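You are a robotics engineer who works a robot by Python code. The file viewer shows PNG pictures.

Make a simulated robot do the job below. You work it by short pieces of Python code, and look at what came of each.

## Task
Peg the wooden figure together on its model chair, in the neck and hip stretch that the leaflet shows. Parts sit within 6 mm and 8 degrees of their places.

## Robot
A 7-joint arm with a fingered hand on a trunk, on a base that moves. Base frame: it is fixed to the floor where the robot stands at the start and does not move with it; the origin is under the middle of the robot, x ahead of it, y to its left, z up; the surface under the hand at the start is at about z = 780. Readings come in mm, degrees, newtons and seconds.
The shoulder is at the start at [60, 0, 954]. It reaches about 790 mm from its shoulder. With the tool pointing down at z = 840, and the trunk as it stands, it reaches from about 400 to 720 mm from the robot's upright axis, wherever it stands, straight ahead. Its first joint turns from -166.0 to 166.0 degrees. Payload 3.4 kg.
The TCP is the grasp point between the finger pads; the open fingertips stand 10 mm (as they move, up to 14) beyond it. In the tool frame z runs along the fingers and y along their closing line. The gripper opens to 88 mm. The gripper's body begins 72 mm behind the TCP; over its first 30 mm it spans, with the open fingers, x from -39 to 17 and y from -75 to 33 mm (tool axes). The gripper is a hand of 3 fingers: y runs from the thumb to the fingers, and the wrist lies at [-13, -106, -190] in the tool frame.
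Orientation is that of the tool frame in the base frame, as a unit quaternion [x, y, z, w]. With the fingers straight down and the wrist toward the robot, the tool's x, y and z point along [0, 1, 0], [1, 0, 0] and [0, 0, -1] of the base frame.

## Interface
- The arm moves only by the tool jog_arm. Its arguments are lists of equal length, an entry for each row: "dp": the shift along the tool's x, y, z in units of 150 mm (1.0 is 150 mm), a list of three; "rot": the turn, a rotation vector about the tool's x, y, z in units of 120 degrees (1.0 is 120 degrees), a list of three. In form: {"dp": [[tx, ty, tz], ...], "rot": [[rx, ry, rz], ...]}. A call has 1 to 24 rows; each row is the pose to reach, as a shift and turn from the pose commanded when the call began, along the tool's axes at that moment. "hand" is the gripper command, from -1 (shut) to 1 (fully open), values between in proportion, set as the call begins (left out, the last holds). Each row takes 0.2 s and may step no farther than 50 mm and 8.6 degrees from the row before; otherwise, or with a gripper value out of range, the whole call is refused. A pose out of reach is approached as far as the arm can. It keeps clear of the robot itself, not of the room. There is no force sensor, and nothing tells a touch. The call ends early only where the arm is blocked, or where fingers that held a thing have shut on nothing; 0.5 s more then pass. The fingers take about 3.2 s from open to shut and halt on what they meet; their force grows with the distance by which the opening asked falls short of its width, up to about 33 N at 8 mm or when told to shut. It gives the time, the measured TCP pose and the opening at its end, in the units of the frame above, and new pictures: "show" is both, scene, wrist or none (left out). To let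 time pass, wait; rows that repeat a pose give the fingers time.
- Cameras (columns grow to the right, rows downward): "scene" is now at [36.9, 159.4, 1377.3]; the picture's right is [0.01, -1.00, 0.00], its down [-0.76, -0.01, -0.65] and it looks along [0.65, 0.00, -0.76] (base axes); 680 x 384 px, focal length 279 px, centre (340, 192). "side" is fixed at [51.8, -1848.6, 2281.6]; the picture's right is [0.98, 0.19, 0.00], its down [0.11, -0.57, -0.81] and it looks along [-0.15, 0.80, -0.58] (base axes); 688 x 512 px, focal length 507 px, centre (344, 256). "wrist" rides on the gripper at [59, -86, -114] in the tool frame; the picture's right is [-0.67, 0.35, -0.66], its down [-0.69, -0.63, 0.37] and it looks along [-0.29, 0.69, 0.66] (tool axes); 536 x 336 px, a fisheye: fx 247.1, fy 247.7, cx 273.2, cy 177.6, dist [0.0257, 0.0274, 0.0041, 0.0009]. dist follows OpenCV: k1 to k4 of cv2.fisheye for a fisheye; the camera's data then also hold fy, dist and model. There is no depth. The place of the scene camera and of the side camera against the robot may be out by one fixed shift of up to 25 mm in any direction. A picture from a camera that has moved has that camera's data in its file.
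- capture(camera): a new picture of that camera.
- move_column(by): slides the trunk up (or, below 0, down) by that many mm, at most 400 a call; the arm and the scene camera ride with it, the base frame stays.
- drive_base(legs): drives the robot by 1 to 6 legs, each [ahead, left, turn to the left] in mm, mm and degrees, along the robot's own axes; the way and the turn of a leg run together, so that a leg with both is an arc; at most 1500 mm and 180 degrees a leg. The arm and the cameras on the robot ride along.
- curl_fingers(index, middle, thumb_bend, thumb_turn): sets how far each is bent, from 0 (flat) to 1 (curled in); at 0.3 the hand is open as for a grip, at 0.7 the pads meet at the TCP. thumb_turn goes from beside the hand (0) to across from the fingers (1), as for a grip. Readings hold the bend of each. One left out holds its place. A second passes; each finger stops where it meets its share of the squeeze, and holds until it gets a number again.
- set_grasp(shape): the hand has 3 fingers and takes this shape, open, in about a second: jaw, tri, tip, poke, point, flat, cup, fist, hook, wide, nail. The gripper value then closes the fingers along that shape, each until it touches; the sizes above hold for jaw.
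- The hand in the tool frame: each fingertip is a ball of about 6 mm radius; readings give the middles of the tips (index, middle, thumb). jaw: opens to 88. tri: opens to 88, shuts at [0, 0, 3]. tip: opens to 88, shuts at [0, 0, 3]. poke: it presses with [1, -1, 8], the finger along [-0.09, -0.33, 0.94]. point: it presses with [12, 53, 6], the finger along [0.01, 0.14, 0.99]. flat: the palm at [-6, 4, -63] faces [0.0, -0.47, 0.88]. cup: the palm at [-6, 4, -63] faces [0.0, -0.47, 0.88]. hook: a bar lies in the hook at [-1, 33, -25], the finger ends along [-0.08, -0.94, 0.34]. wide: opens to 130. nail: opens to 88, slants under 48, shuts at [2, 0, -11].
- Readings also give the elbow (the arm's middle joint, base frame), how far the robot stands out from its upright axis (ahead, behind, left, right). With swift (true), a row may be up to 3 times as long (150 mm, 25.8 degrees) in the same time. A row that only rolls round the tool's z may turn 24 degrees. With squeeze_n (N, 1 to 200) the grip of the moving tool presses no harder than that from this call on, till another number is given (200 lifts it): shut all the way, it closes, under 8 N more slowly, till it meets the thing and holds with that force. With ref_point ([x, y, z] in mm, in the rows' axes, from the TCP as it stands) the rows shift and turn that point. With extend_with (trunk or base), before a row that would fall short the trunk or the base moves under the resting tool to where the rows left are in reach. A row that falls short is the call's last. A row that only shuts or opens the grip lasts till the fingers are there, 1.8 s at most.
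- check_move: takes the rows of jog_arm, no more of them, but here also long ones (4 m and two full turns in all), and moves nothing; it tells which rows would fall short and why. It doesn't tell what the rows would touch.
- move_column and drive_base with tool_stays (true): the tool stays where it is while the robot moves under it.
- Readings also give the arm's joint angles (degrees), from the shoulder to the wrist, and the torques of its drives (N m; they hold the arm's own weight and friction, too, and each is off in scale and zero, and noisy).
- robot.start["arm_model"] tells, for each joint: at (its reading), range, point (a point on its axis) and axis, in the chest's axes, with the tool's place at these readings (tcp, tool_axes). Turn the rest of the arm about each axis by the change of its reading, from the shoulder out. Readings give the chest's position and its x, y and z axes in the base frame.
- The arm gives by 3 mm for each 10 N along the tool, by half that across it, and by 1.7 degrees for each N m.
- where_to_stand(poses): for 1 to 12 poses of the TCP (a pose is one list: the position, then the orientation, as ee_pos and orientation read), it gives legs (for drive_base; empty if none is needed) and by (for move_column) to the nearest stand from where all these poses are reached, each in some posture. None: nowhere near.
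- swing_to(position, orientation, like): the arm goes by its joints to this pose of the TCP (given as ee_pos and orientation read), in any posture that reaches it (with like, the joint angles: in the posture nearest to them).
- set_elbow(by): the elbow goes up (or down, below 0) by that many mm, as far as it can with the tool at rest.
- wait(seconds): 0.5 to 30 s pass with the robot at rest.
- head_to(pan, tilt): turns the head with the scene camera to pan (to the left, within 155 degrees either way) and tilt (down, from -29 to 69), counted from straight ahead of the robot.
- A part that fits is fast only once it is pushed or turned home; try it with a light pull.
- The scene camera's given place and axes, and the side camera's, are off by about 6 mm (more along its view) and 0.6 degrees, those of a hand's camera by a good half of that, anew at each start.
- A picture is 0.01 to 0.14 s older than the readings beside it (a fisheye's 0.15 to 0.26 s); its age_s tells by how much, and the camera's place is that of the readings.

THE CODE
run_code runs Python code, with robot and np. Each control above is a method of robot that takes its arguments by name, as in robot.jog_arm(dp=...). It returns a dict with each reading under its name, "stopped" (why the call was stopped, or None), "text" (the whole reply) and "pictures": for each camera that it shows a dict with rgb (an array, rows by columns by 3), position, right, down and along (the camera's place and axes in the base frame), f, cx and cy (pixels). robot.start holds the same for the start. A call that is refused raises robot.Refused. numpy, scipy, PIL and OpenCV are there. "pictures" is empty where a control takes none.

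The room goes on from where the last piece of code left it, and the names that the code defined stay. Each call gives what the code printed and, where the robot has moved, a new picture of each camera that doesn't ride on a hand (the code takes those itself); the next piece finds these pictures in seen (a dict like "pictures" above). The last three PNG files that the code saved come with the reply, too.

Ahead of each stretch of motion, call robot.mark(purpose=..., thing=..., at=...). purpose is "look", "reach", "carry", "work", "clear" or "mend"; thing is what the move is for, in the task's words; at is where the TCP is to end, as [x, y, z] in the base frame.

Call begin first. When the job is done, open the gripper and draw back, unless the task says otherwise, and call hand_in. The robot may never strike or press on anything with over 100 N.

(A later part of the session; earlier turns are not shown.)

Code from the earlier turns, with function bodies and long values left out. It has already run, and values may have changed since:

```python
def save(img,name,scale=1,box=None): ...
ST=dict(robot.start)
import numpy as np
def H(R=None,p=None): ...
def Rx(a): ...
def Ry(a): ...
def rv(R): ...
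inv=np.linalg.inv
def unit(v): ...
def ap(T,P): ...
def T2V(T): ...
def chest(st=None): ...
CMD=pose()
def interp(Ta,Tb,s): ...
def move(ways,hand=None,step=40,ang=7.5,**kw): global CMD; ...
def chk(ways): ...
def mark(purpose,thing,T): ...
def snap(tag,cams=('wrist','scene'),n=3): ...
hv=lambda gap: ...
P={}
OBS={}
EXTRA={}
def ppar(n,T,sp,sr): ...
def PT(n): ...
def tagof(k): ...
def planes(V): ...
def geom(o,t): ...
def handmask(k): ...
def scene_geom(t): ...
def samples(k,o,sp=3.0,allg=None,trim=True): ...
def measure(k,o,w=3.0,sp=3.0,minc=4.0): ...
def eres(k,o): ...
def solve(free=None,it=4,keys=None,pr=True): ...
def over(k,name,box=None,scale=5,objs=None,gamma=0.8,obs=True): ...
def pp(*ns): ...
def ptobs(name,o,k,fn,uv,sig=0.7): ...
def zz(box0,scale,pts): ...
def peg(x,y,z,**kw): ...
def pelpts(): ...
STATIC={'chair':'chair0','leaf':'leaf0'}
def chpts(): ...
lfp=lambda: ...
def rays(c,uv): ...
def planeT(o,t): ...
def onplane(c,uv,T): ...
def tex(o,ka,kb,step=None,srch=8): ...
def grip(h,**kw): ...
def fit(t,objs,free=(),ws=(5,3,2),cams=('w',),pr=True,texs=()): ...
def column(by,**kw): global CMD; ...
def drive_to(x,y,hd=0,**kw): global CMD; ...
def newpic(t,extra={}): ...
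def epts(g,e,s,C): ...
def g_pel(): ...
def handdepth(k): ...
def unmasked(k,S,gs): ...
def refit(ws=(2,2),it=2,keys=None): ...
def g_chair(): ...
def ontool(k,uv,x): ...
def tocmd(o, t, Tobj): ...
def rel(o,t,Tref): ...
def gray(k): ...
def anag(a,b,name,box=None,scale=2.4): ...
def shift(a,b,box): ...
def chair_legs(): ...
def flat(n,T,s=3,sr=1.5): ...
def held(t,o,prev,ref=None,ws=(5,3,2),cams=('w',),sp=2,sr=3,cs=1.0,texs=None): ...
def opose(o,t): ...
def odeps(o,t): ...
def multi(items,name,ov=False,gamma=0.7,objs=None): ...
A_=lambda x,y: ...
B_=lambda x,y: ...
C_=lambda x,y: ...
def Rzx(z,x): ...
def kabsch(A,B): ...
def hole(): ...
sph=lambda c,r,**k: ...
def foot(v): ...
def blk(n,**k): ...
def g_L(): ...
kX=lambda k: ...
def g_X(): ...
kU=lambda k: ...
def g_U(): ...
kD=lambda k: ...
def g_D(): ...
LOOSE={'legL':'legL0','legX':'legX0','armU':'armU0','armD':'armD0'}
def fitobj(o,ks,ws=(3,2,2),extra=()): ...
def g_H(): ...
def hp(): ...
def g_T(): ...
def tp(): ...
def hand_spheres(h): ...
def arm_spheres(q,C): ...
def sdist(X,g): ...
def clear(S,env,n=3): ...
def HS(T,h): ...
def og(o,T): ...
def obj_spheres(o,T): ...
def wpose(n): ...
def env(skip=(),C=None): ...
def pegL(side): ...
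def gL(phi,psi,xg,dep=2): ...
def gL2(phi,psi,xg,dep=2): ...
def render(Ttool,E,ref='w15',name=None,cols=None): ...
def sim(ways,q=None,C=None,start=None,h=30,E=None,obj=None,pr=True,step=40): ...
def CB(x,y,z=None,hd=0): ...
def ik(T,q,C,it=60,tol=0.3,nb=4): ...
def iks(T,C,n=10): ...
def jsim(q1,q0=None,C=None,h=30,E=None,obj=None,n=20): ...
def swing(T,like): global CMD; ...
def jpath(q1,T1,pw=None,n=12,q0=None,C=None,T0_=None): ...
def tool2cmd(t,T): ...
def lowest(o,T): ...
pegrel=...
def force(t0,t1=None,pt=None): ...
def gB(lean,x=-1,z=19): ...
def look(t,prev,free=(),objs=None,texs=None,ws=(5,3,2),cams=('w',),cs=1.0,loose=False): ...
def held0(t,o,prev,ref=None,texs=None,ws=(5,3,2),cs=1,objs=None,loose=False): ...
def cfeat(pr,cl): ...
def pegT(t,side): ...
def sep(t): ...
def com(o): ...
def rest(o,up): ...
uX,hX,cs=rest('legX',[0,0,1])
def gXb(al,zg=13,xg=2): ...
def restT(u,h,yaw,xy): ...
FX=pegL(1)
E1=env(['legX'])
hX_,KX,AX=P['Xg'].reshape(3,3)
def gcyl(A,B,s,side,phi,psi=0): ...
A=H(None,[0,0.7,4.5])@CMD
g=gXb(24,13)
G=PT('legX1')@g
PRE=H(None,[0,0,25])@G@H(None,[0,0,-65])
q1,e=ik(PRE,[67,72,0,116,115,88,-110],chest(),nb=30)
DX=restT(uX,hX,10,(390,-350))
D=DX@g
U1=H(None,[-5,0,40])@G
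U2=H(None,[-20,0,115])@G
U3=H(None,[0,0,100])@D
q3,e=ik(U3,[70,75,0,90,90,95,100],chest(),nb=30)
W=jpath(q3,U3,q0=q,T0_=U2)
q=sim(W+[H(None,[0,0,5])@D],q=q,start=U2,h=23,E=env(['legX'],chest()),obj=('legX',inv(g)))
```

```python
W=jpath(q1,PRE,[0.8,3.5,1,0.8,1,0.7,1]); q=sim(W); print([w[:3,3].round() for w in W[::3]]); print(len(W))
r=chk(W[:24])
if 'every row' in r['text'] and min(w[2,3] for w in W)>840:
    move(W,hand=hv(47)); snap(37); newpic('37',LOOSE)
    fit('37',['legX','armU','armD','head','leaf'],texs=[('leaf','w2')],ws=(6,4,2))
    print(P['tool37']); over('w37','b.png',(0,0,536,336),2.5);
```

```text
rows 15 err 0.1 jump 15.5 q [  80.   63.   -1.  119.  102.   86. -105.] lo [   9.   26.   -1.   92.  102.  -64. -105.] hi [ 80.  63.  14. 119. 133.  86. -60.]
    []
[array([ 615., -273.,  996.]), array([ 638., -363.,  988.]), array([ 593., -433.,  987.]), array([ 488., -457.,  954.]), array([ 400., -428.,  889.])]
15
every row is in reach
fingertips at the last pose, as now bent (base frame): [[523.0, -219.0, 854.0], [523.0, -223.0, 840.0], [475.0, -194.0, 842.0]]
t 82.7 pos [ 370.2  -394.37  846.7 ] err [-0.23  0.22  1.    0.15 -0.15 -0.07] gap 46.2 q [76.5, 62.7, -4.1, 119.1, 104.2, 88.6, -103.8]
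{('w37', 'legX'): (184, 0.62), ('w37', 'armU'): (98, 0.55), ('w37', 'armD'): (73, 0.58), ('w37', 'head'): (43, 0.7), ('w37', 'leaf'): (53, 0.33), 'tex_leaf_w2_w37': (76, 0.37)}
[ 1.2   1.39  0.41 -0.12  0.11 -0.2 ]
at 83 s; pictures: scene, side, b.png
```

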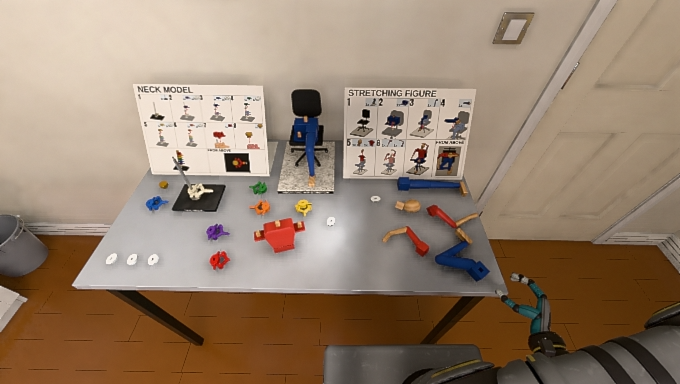

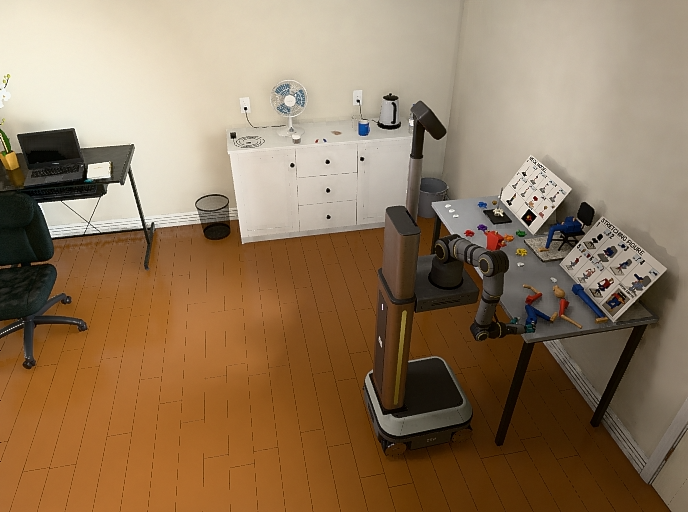

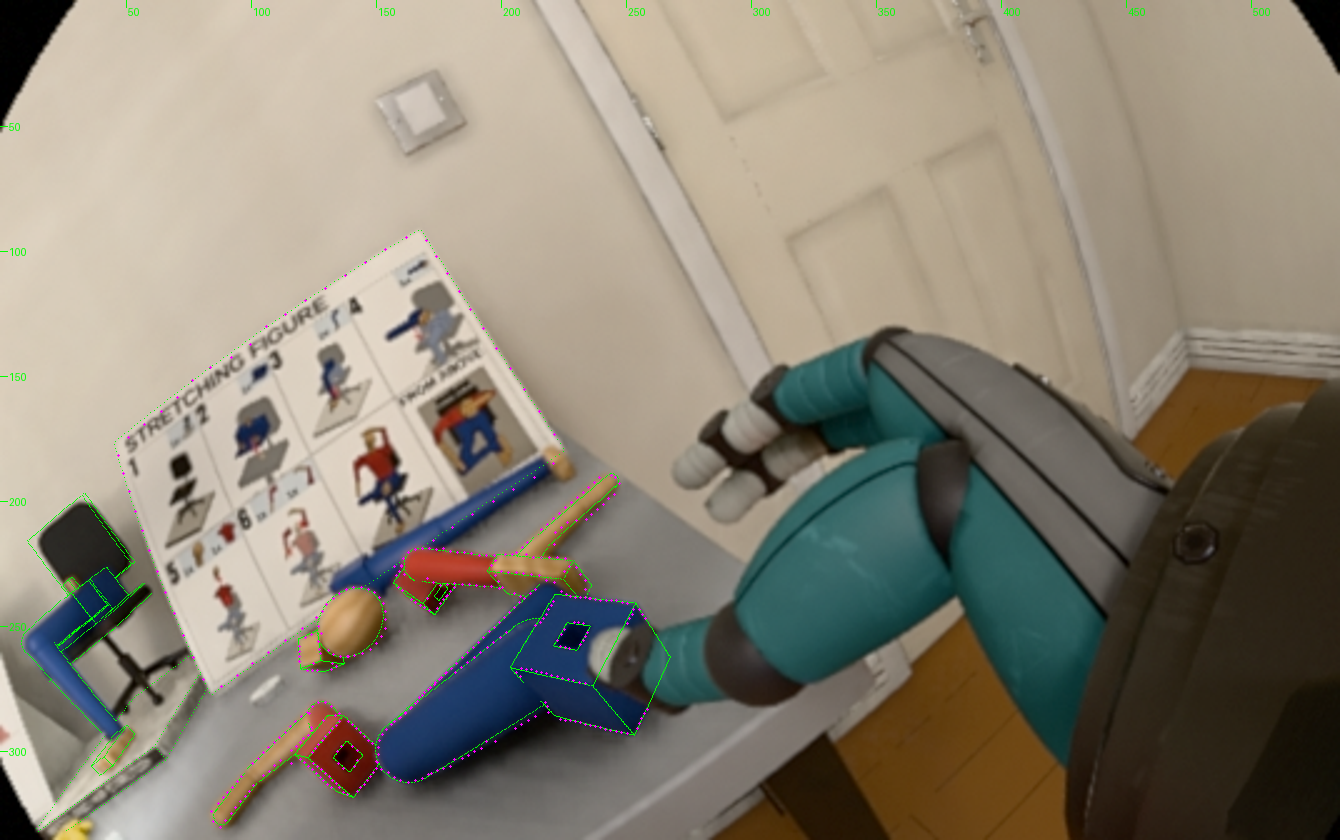

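```python
for key in [k for k in OBS if tagof(k[0]) in ('11','22','27','28','29','30','31','32','33','34')]: OBS.pop(key)
for n in [n for n in EXTRA if n.startswith('tex') and tagof(n.split('_')[-1]) in ('11','22','27','28','29','30','31','32','33','34')]: EXTRA.pop(n)
for w in (4,2):
    for k in ('w37','w36','w16','w17','w18','w2','w0'):
        for o in ('legX','armU','armD','head'):
            if (k,o) in OBS: measure(k,o,w=w if k!='w0' else 2)
    solve(it=2,pr=False)
pp('TC','zt','legX1','lblk','hole','Xg','xrad','armU0','armD0','ablk','arad','Ug','Dg','head0','hblk','Hg'); print(P['tool37'])
over('w37','a.png',(75,180,280,336),6.5,gamma=0.6); over('w16','b.png',(0,0,250,336),3,gamma=0.6);
```

```text
TC [  59.83  -87.45 -112.63  -40.99   46.64  130.48] +- [0.16 0.19 0.26 0.05 0.04 0.05]
zt [780.18] +- [0.25]
legX1 [ 423.17 -357.6   817.23  -52.77  158.12   -3.39] +- [0.28 0.3  0.24 0.22 0.23 0.3 ]
lblk [18.   16.74 32.4 ] +- [0.06 0.03 0.14]
hole [5.18] +- [0.1]
Xg [-23.69   3.33  16.32 -81.27  50.39  35.52 -69.94 -44.25  45.01] +- [4.27 3.48 1.46 0.33 0.5  0.42 0.69 4.76 0.64]
xrad [15.43 13.61 13.15  8.21] +- [0.16 0.15 0.12 0.24]
armU0 [ 486.56 -232.53  797.5   -33.63   92.61   28.66] +- [0.21 0.24 0.23 0.26 0.23 0.24]
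armD0 [ 621.57 -289.19  792.19   14.79   49.15  100.99] +- [0.25 0.29 0.32 0.45 0.49 0.45]
ablk [13.79 12.85 25.54] +- [0.06 0.04 0.11]
arad [10.41  8.76  7.78  4.91  4.56] +- [0.06 0.06 0.1  0.08 0.08]
Ug [ -4.13  -2.13 -21.65  86.93  -5.78  29.76 110.16  -5.49  59.22 102.53] +- [0.11 0.38 0.32 0.18 0.54 0.54 0.25 0.66 0.52 0.42]
Dg [  -4.54   21.95   13.26  -29.96   34.44  -46.59  -58.1    31.23  -47.55 -120.19   13.26  -57.96] +- [0.42 0.48 0.88 0.62 0.76 0.71 2.02 0.96 0.76 1.4  1.35 1.23]
head0 [ 659.36 -173.24  796.35   18.13 -100.22   79.88] +- [0.19 0.22 0.27 0.45 0.45 0.45]
hblk [10.64 10.83 23.75] +- [0.11 0.07 0.15]
Hg [ -1.74 -11.65  46.69  23.84  20.22  26.75  26.18] +- [0.32 0.33 0.19 0.24 0.11 0.14 0.89]
[ 0.59  0.27 -0.01 -0.02  0.07 -0.04]
at 83 s; pictures: a.png, b.png
```

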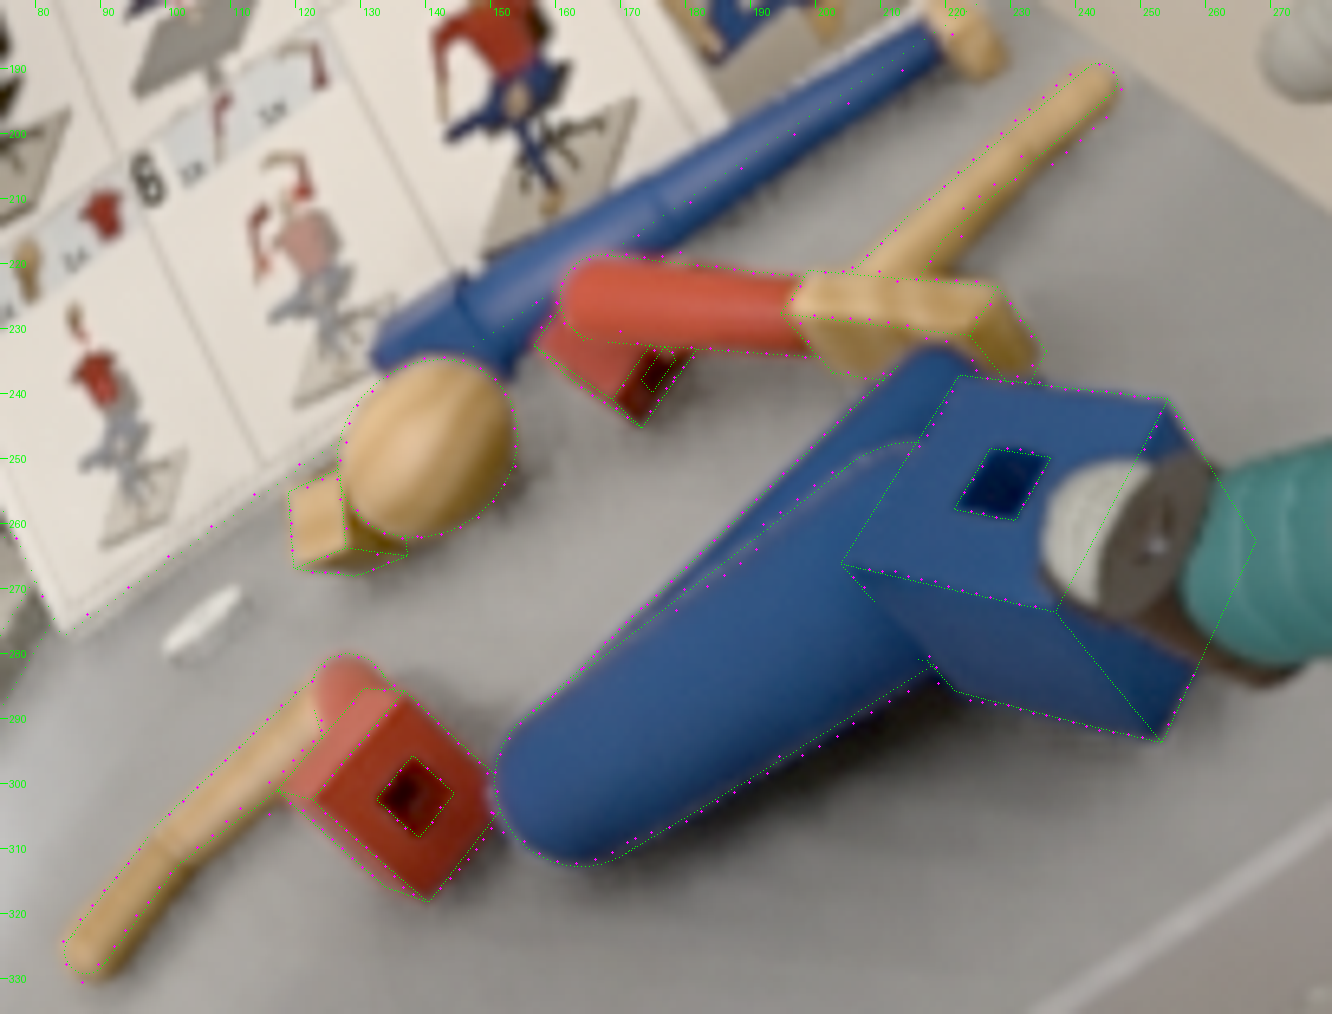

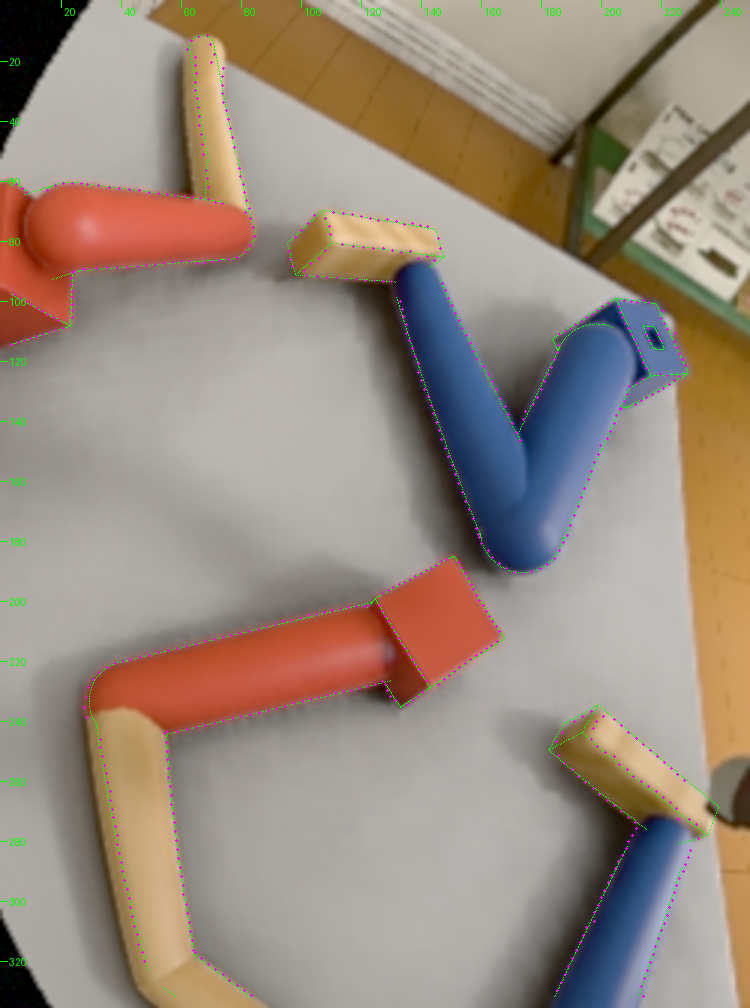

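```python
g=gXb(24,14.5,-2); G=PT('legX1')@g; print(clear(HS(G,28),env(),3))
Gc=tool2cmd('37',G)
move([(Gc@H(None,[1,0,-30]),24),(Gc,11)]); grip(-1)
mark('carry','crossed leg: turn it over, socket down',restT(uX,hX,10,(390,-350))@g)
U1=H(None,[-5,0,30])@CMD; U2=H(None,[-20,0,115])@CMD
move([(U1,10),(U2,30)]); snap(38)
LOOSE.pop('legX'); ppar('h_legX38',inv(g),3,6); newpic('38',{**LOOSE,'legX':'h_legX38'})
fit('38',['legX','leaf'],['h_legX38'],ws=(10,8,6,4,2,2),cams=('w','s'))
print(P['h_legX38'],ST['fingertips'])
over('w38','a.png',(130,100,380,336),4);
```

```text
[(4.8, 'legX', 28), (7.9, 'table', 41), (115.9, 'armU', 28)]
t 84.4 pos [ 424.68 -359.29  804.6 ] err [-0.95 -1.23  0.25  0.27 -0.21  0.17] gap 46.2 q [71.5, 71.8, 2.9, 115.3, 112.4, 84.4, -110.0]
t 86.1 stopped None gap 23.6 tips [[6.6, 18.2, 2.9], [-8.2, 19.9, 3.6], [0.5, -20.8, 1.7]] err [-1.   -1.09  0.25  0.11 -0.23  0.18]
t 88.2 pos [ 404.15 -357.71  918.2 ] err [-1.48  0.36 -1.15  0.01 -0.08  0.1 ] gap 23.6 q [73.3, 44.4, 1.2, 134.6, 109.5, 83.1, -101.9]
{('w38', 'legX'): (204, 0.74), ('w38', 'leaf'): (53, 0.64), ('s38', 'legX'): (98, 0.2), ('s38', 'leaf'): (69, 0.25)}
{('w38', 'legX'): (204, 0.75), ('w38', 'leaf'): (53, 0.64), ('s38', 'legX'): (97, 0.19), ('s38', 'leaf'): (69, 0.24)}
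[ 0.24 -0.86  0.45 -0.56 -5.36  1.33] [[3.5, 18.7, 3.4], [-10.6, 18.5, 2.6], [0.5, -20.8, 1.7]]
at 88 s; pictures: scene, side, a.png
```

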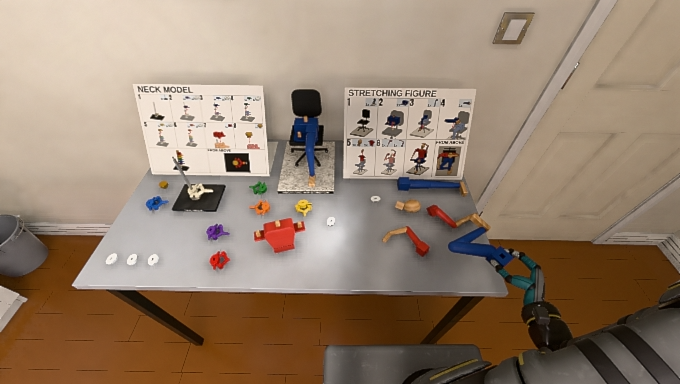

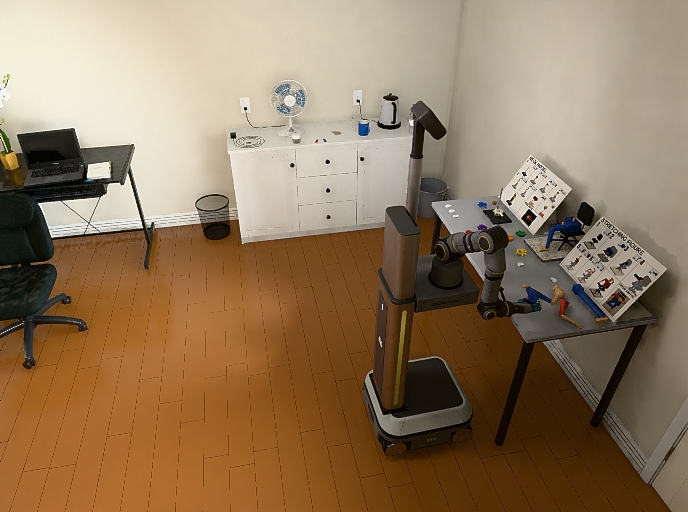

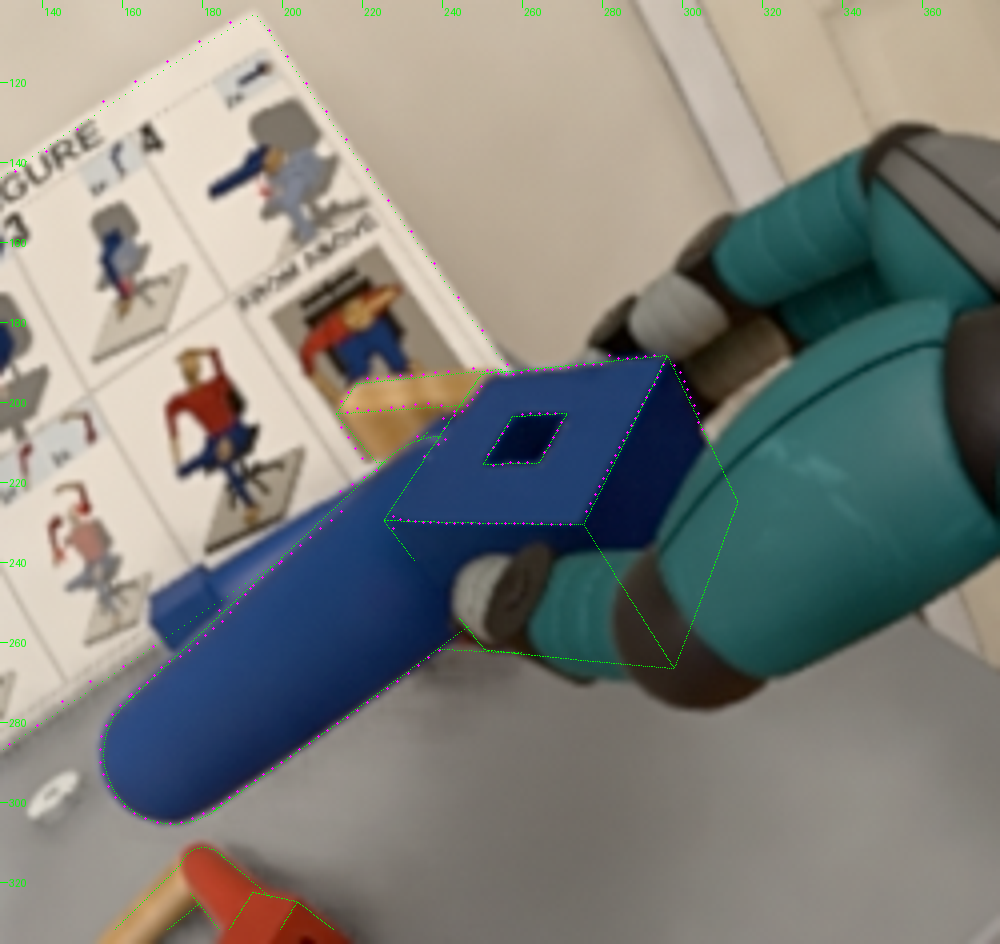

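```python
uX,hX,cs=rest('legX',[0,0,1]); print(uX,hX)
g2=gXb(28,14.5,-2)
DX=restT(uX,hX,10,(384,-352)); D=DX@g2; U3=H(None,[0,0,95])@D
q3,e=ik(U3,[70,75,0,90,90,95,100],chest(),nb=30); print(q3,e)
W=jpath(q3,U3)+[(H(None,[0,0,28])@D,24)]; q=sim(W,h=23,E=env(C=chest()),obj=('legX',inv(g)))
r=chk([w for w in W[:-1][::2]]+[W[-1]])
if 'every row' in r['text']:
    move(W); snap(39)
    ppar('h_legX39',inv(g2),3,6); newpic('39',{**LOOSE,'legX':'h_legX39'})
    fit('39',['legX'],['h_legX39'],ws=(10,8,6,4,2,2),cams=('w',),pr=False); fit('39',['legX','leaf','armU','armD'],['h_legX39'],ws=(2,),cams=('s',),pr=False) if False else None
    print(P['h_legX39'],T2V(inv(DX)@opose('legX','39')))
    over('w39','a.png',(0,0,536,336),2.5); over('s39','b.png',(380,190,560,330),6)
```

```text
[0.36 0.02 0.93] 8.680987709686736
[ 78.34  61.4    6.   103.9   58.02  98.24 100.23] 1.2431213008687525e-10
rows 31 err 0.0 jump 7.5 q [77. 75.  5. 93. 57. 97. 97.] lo [  72.   44.   -0.   93.   57.   83. -102.] hi [ 78.  75.   6. 135. 110.  98. 100.]
    [((26.2, 30, 95), ('obj', 'armU')), ((29.5, 30, 60), ('obj', 'table')), ((31.6, 30, 5), ('hand', 'table'))]
would fall short: row 14, 15 (row 14: the arm would meet the robot's body; short by 2.0 mm and 42.0 degrees; another posture of the arm reaches the last pose; with extend_with the robot looks for a place from which the rows are in reach)
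fingertips at the last pose, as now bent (base frame): [[489.0, -145.0, 825.0], [488.0, -145.0, 838.0], [510.0, -179.0, 829.0]]
at 88 s; pictures: scene, side
```

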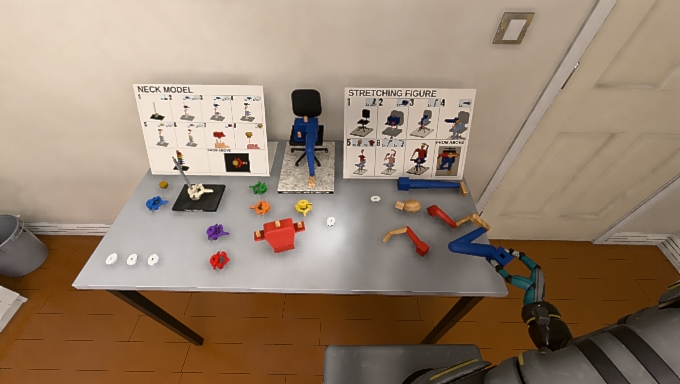

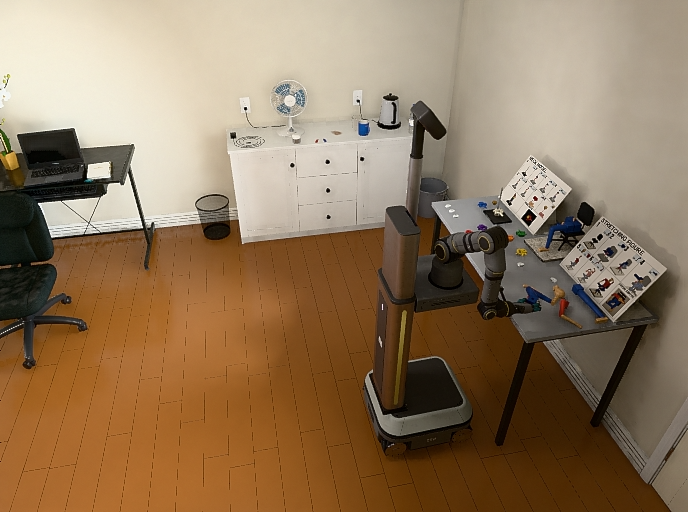

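```python
def rows(Ts,start=None):
    S=inv(CMD if start is None else start); D=[S@T for T in Ts]; R=[]; last=np.zeros(3)
    for d in D:
        v=rv(d); n=np.linalg.norm(v)
        if n>90:
            alt=v*(n-360)/n
            if np.linalg.norm(alt-last)<np.linalg.norm(v-last): v=alt
        R.append((v/120).tolist()); last=v
    return dict(dp=[(d[:3,3]/150).tolist() for d in D],rot=R)
r=chk([w for w in W[:-1][::2]]+[W[-1]])
```

```text
every row is in reach
fingertips at the last pose, as now bent (base frame): [[489.0, -145.0, 825.0], [488.0, -145.0, 838.0], [510.0, -179.0, 829.0]]
at 88 s; pictures: scene, side
```

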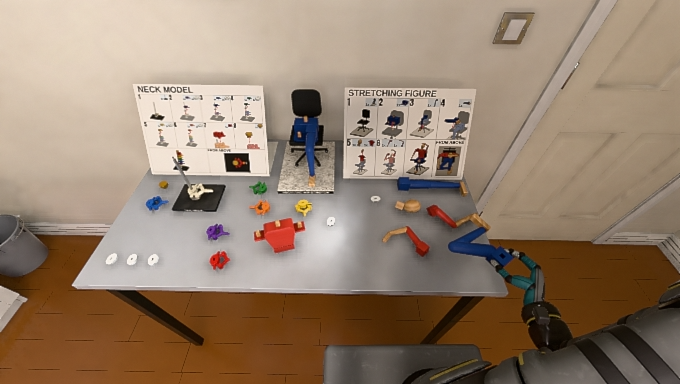

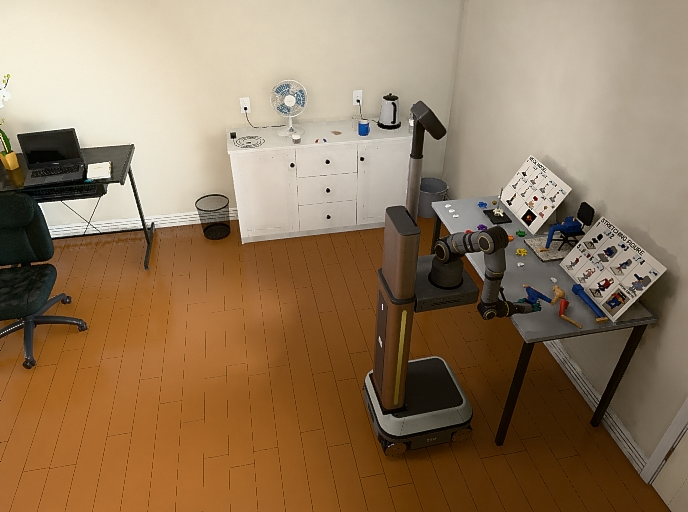

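```python
move(W); snap(39)
ppar('h_legX39',inv(g2),3,6); newpic('39',{**LOOSE,'legX':'h_legX39'})
over('w39','c.png',(100,100,380,336),3)
fit('39',['legX'],['h_legX39'],ws=(8,6,4,2,2),cams=('w',),pr=False)
print(P['h_legX39'],T2V(inv(DX)@opose('legX','39')))
over('w39','a.png',(100,100,380,336),3); over('s39','b.png',(380,190,560,330),5);
```

```text
t 95.5 pos [ 388.28 -349.33  827.5 ] err [ 0.1   1.65 -0.32 -0.03 -0.37 -0.27] gap 22.3 q [73.6, 75.3, 0.9, 93.0, 60.6, 100.0, 95.4]
[-0.17 -0.09  0.9   0.1   0.29  1.14] [ 7.97 -0.4  26.69 -1.07  0.01  0.2 ]
at 96 s; pictures: scene, side, c.png, a.png, b.png
```

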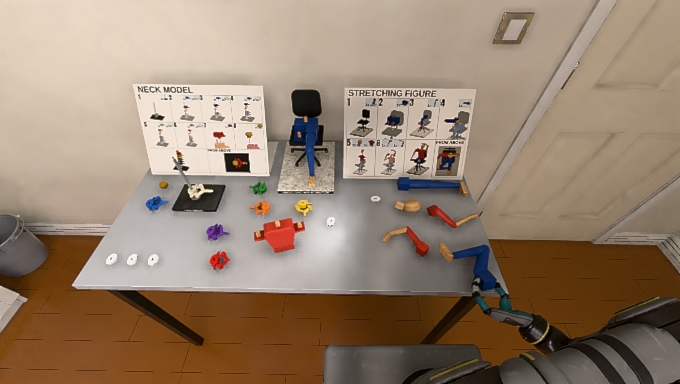

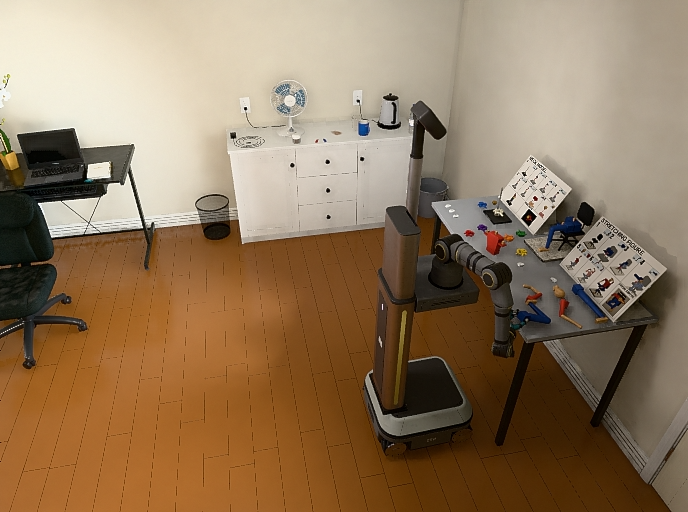

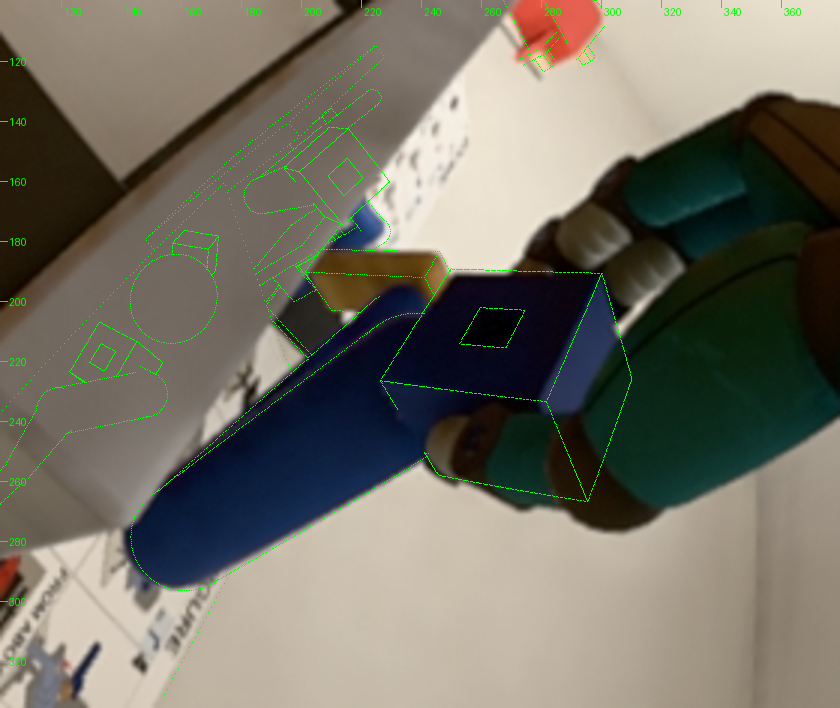

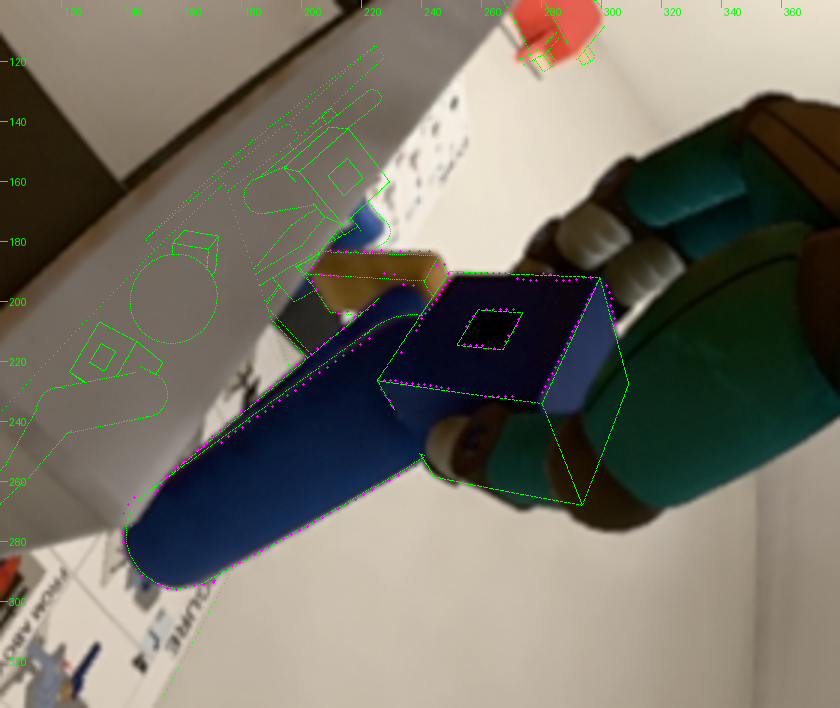

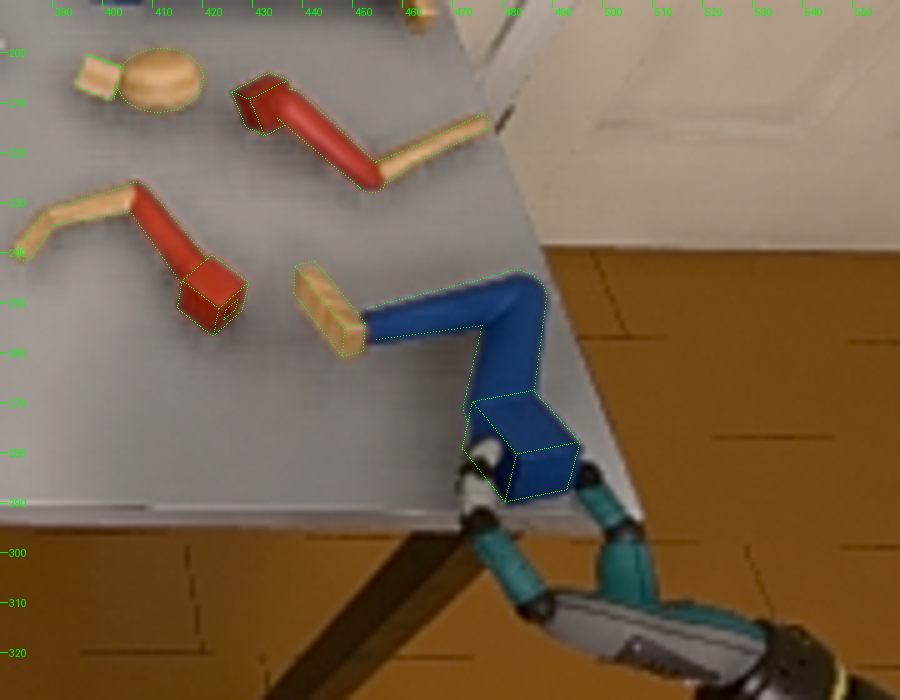

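```python
Dc=tocmd('legX','39',H(None,[0,0,-0.5])@DX); print(clear(HS(Dc,27),env(),2))
move([(H(None,[0,0,6])@Dc,11),(Dc,3)]); print('F',force('39'))
R1=H(None,[-22,-4,12])@Dc; R2=H(None,[-35,-6,60])@Dc
mark('clear','crossed leg',R2); grip(hv(44)); move([(R1,12),R2]); snap(40)
ppar('legX2',DX,[3,3,1],[2,2,3]); LOOSE['legX']='legX2'; newpic('40',LOOSE)
fit('40',['legX','leaf','armU'],['legX2'],ws=(5,3,2),cams=('w','s')); print(P['legX2'])
over('w40','a.png',(0,0,380,336),3); over('s40','b.png',(380,190,560,330),5);
```

```text
[(4.6, 'table', 2), (129.9, 'armU', 0)]
t 96.9 pos [ 386.21 -352.02  800.4 ] err [0.03 0.15 0.84 0.3  0.15 0.05] gap 22.5 q [73.4, 80.9, 0.6, 87.4, 60.0, 99.8, 94.7]
F [-0.28 -0.14  0.11]
t 98.2 stopped None gap 44.0 tips [[5.3, 28.0, 3.8], [-9.7, 28.1, 3.7], [0.2, -29.6, 3.5]] err [-0.36 -0.    0.64  0.34 -0.11  0.16]
t 99.8 pos [ 351.04 -357.27  860.  ] err [-0.14  0.9   0.44  0.22  0.15 -0.03] gap 44.6 q [76.0, 68.0, -2.5, 99.4, 57.0, 103.1, 93.5]
{('w40', 'legX'): (227, 0.54), ('w40', 'leaf'): (24, 0.65), ('w40', 'armU'): (16, 1.56), ('s40', 'legX'): (107, 0.35), ('s40', 'leaf'): (69, 0.24), ('s40', 'armU'): (62, 0.32)}
[-2.59 -0.04  0.27  1.2  -1.58  0.35]
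at 100 s; pictures: scene, side, a.png, b.png
```

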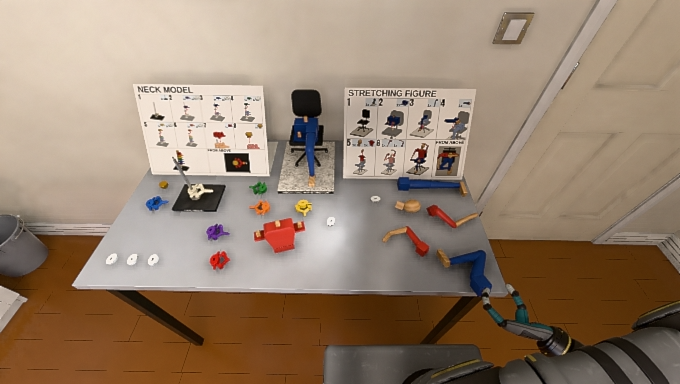

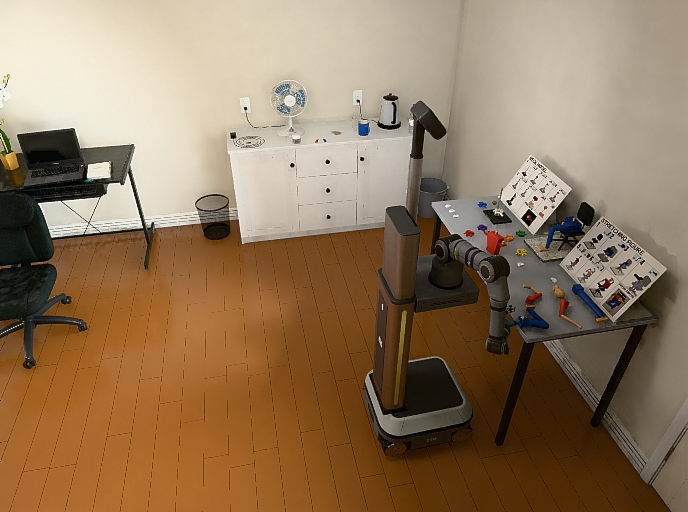

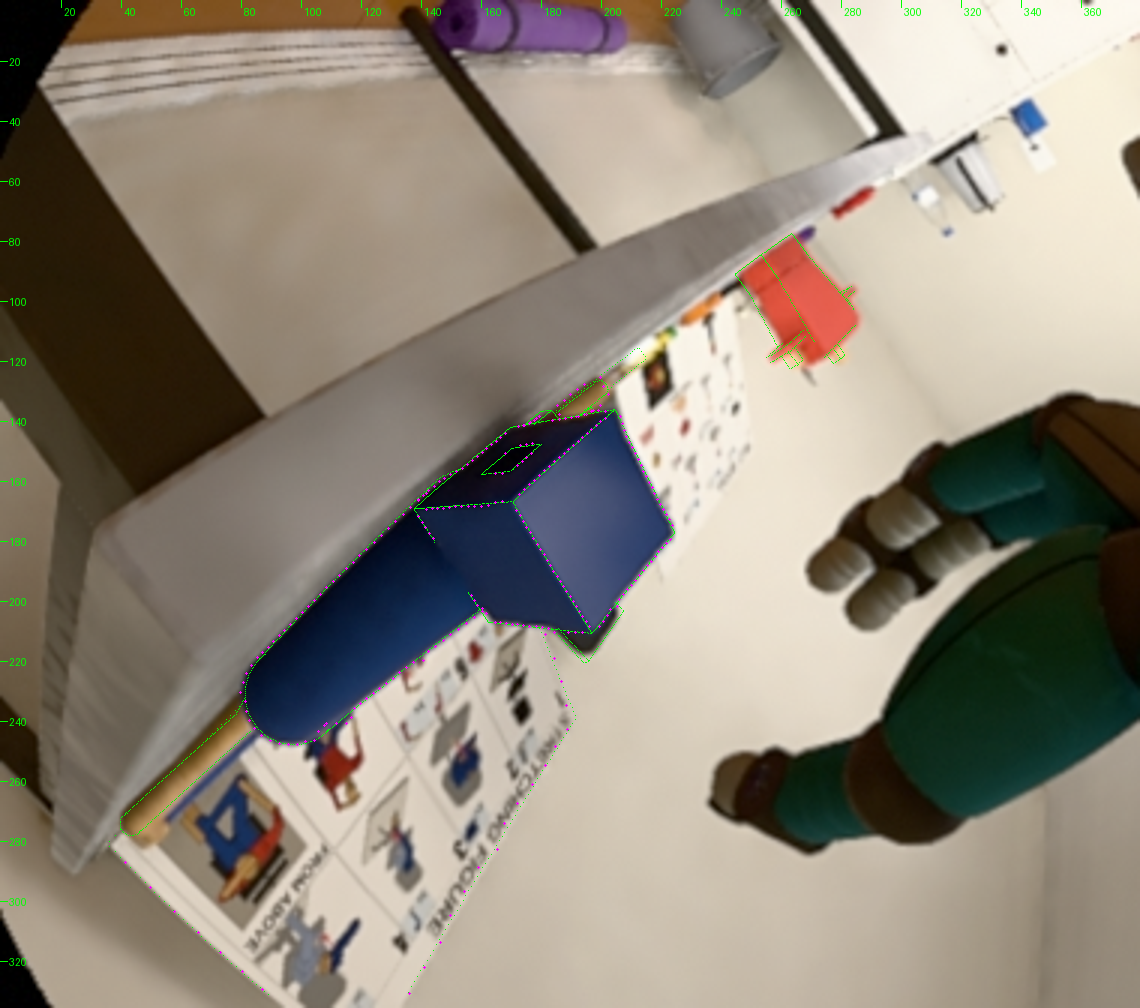

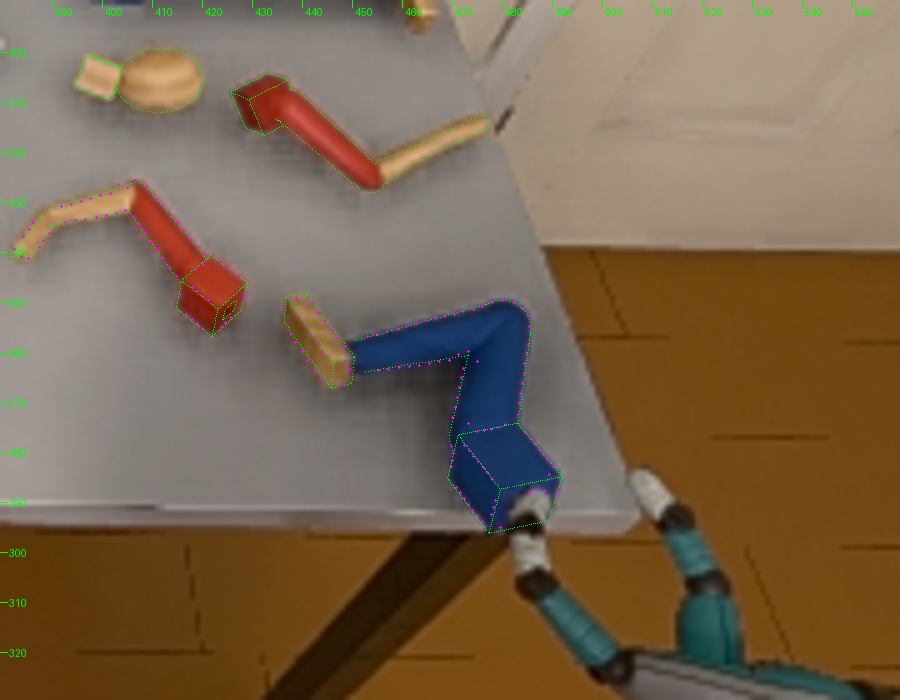

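```python
OBS.pop(('w40','armU'),None)
hX_,KX,AX=P['Xg'].reshape(3,3); gX2=gcyl(hX_,KX,0.22,1,16); G=PT('legX2')@gX2; PRE=G@H(None,[0,0,-65])
print(clear(HS(G,27),env(),3),iks(PRE,chest()))
FX=pegL(1)
for b in ((230,0),(230,80),(200,50)): print(b,iks(FX@gX2,CB(*b)))
To=H(None,[0,0,19])@FX
save(np.hstack([render(PRE,env()),render(To@gX2,{**env(['legX']),'legX':og('legX',To)},'w20')]),'a.png',1.3)
```

```text
[(5.5, 'legX', 14), (7.8, 'table', 0), (95.8, 'armU', 33)] [array([ 20.,  29.,   0., 115., 135., -51., -49.]), array([ 20.,  29.,   0., 115., -45.,  51., 131.]), array([ -36.,   57.,  -66.,  115., -155.,  -43., -102.])]
(230, 0) [array([ -11.,   64.,   -8.,   38., -147.,  -74.,  132.]), array([ -8.,  64.,   0.,  38.,  26.,  73., -46.]), array([  7.,  70.,  47.,  38., 159., -72., 148.])]
(230, 80) [array([  -3.,   61.,   -8.,   43., -147.,  -75.,  124.]), array([ -0.,  61.,   0.,  43.,  26.,  74., -54.]), array([ 17.,  68.,  48.,  43., 160., -73., 141.])]
(200, 50) []
at 100 s; pictures: a.png
```

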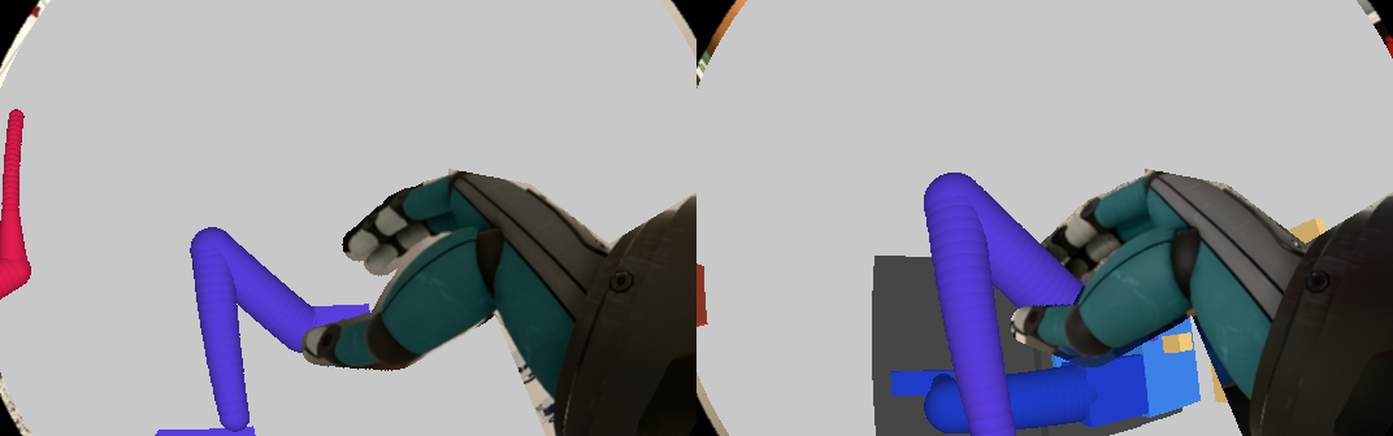

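```python
ims=[]; E1=env(['legX'])
for s,phi,psi in ((0.6,0,0),(0.6,-12,0),(0.5,0,0),(0.7,10,0)):
    gg=gcyl(KX,AX,s,-1,phi,psi); S=HS(FX@gg,21.5); Sx=np.delete(S,[0,1,14,15,28,29],0)
    print(s,phi,clear(S,E1,1),clear(Sx,{'self':og('legX',FX)},1),clear(HS(PT('legX2')@gg,21.5),E1,2),'com',ap(inv(gg),[-46,4.6,28]).round(),iks(FX@gg,CB(200,50)),iks(PT('legX2')@gg,chest())[:2])
    ims.append(render(To@gg,{**E1,'legX':og('legX',To)},'w20')[60:336,120:420])
save(np.vstack([np.hstack(ims[:2]),np.hstack(ims[2:])]),'a.png',1.8)
```

```text
0.6 0 [(17.3, 'legL', 14)] [(8.0, 'self', 0)] [(8.9, 'table', 28), (56.1, 'armD', 62)] com [ 8. 30. 15.] [array([  -5.,   29.,    9.,   96.,  147.,  -21., -150.]), array([-12.,  29.,   0.,  96., -23.,  20.,  23.])] [array([  20.,   77.,    8.,   50.,  150., -107.,  -27.]), array([ 14.,  77.,  -4.,  50., -19., 105., 148.])]
0.6 -12 [(20.6, 'legL', 28)] [(11.7, 'self', 24)] [(4.9, 'table', 28), (24.0, 'armD', 62)] com [ 8. 26. 21.] [array([-12.,  25.,  -0., 108.,  79.,  -8., -79.]), array([ -12.,   25.,   -0.,  108., -101.,    8.,  100.]), array([-32.,  27., -23., 108.,  23.,  -1., -17.]), array([ -34.,   27.,  -26.,  108.,  145.,    1., -137.])] []
0.5 0 [(24.6, 'legL', 14)] [(3.2, 'self', 0)] [(7.7, 'table', 28), (55.4, 'armD', 62)] com [-2. 30. 15.] [array([  -7.,   29.,    8.,   96.,  146.,  -22., -148.]), array([-13.,  29.,   0.,  96., -25.,  20.,  26.])] [array([  20.,   79.,    8.,   47.,  150., -108.,  -29.]), array([ 15.,  79.,  -4.,  46., -20., 106., 147.])]
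0.7 10 [(8.3, 'legL', 14)] [(9.6, 'self', 0)] [(13.7, 'table', 28), (65.6, 'armU', 31)] com [17. 31. 10.] [array([   5.,   36.,   21.,   84.,  149.,  -38., -157.]), array([-10.,  34.,   0.,  84., -12.,  35.,  11.])] [array([  -9.,   75.,  -45.,   67., -160.,  -92.,  -50.]), array([ 17.,  65.,   0.,  67., -18.,  92., 152.])]
at 100 s; pictures: a.png
```

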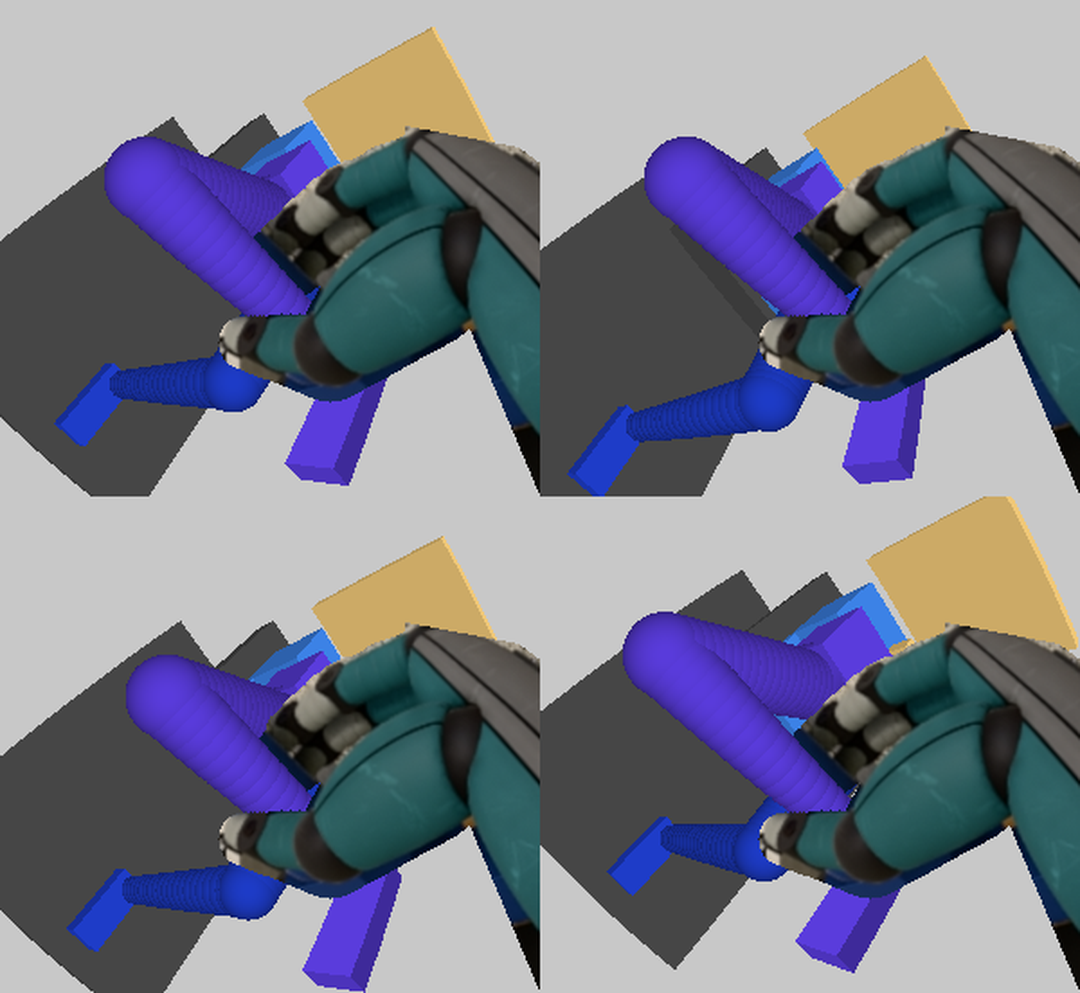

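```python
gX2=gcyl(hX_,KX,0.24,1,17); G=PT('legX2')@gX2; PRE=G@H(None,[0,0,-65])
q1,e=ik(PRE,[20,29,0,115,-45,51,131],chest(),nb=20)
W=jpath(q1,PRE,[1.3,0.6,1,0.7,1,1.2,1]); q=sim(W+[G],h=27); print([w[:3,3].round() for w in W[::3]])
W2_=[H(None,np.sin(np.pi*s)*np.array([0,0,25]))@interp(CMD,PRE,s) for s in (0.25,0.5,0.75,1)]; q=sim(W2_+[G],h=27); r=chk(W2_)
if 'every row' in r['text']:
    mark('reach','crossed leg, by the thigh',G)
    move(W2_,hand=hv(41)); snap(41); newpic('41',LOOSE)
    fit('41',['legX','armD'],ws=(5,3,2),cams=('w','s')); print(P['tool41'])
    over('w41','a.png',(100,130,330,336),5)
```

```text
rows 25 err 0.1 jump 8.3 q [ 19.  41.  -1. 112. -49.  44. 138.] lo [ 19.  29.  -2.  99. -49.  44.  94.] hi [ 79.  68.   3. 115.  57. 103. 138.]
    [((5.4, 24, 30), ('hand', 'legX')), ((7.3, 24, 0), ('hand', 'table'))]
[array([ 345., -346.,  864.]), array([ 326., -315.,  865.]), array([ 304., -302.,  858.]), array([ 286., -307.,  851.]), array([ 282., -328.,  846.]), array([ 301., -354.,  848.]), array([ 345., -373.,  854.]), array([ 410., -369.,  863.])]
rows 26 err 0.1 jump 7.5 q [ 19.  41.  -1. 112. -49.  44. 138.] lo [ 19.  29.  -2.  95. -49.  44.  93.] hi [ 79.  68.   3. 115.  57. 103. 138.]
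    [((5.4, 25, 30), ('hand', 'legX')), ((7.3, 25, 0), ('hand', 'table'))]
every row is in reach
fingertips at the last pose, as now bent (base frame): [[539.0, -187.0, 858.0], [525.0, -187.0, 858.0], [537.0, -130.0, 864.0]]
t 105.3 pos [ 425.34 -363.2   864.4 ] err [ 0.65  0.73  0.59  0.19 -0.13  0.01] gap 40.8 q [3.7, 30.8, -19.2, 114.8, -32.4, 45.0, 121.5]
{('w41', 'legX'): (181, 0.7), ('w41', 'armD'): (91, 0.67), ('s41', 'legX'): (22, 0.48), ('s41', 'armD'): (40, 0.25)}
[-2.47  0.61  2.26  0.1  -0.19  0.19]
at 105 s; pictures: scene, side, a.png
```

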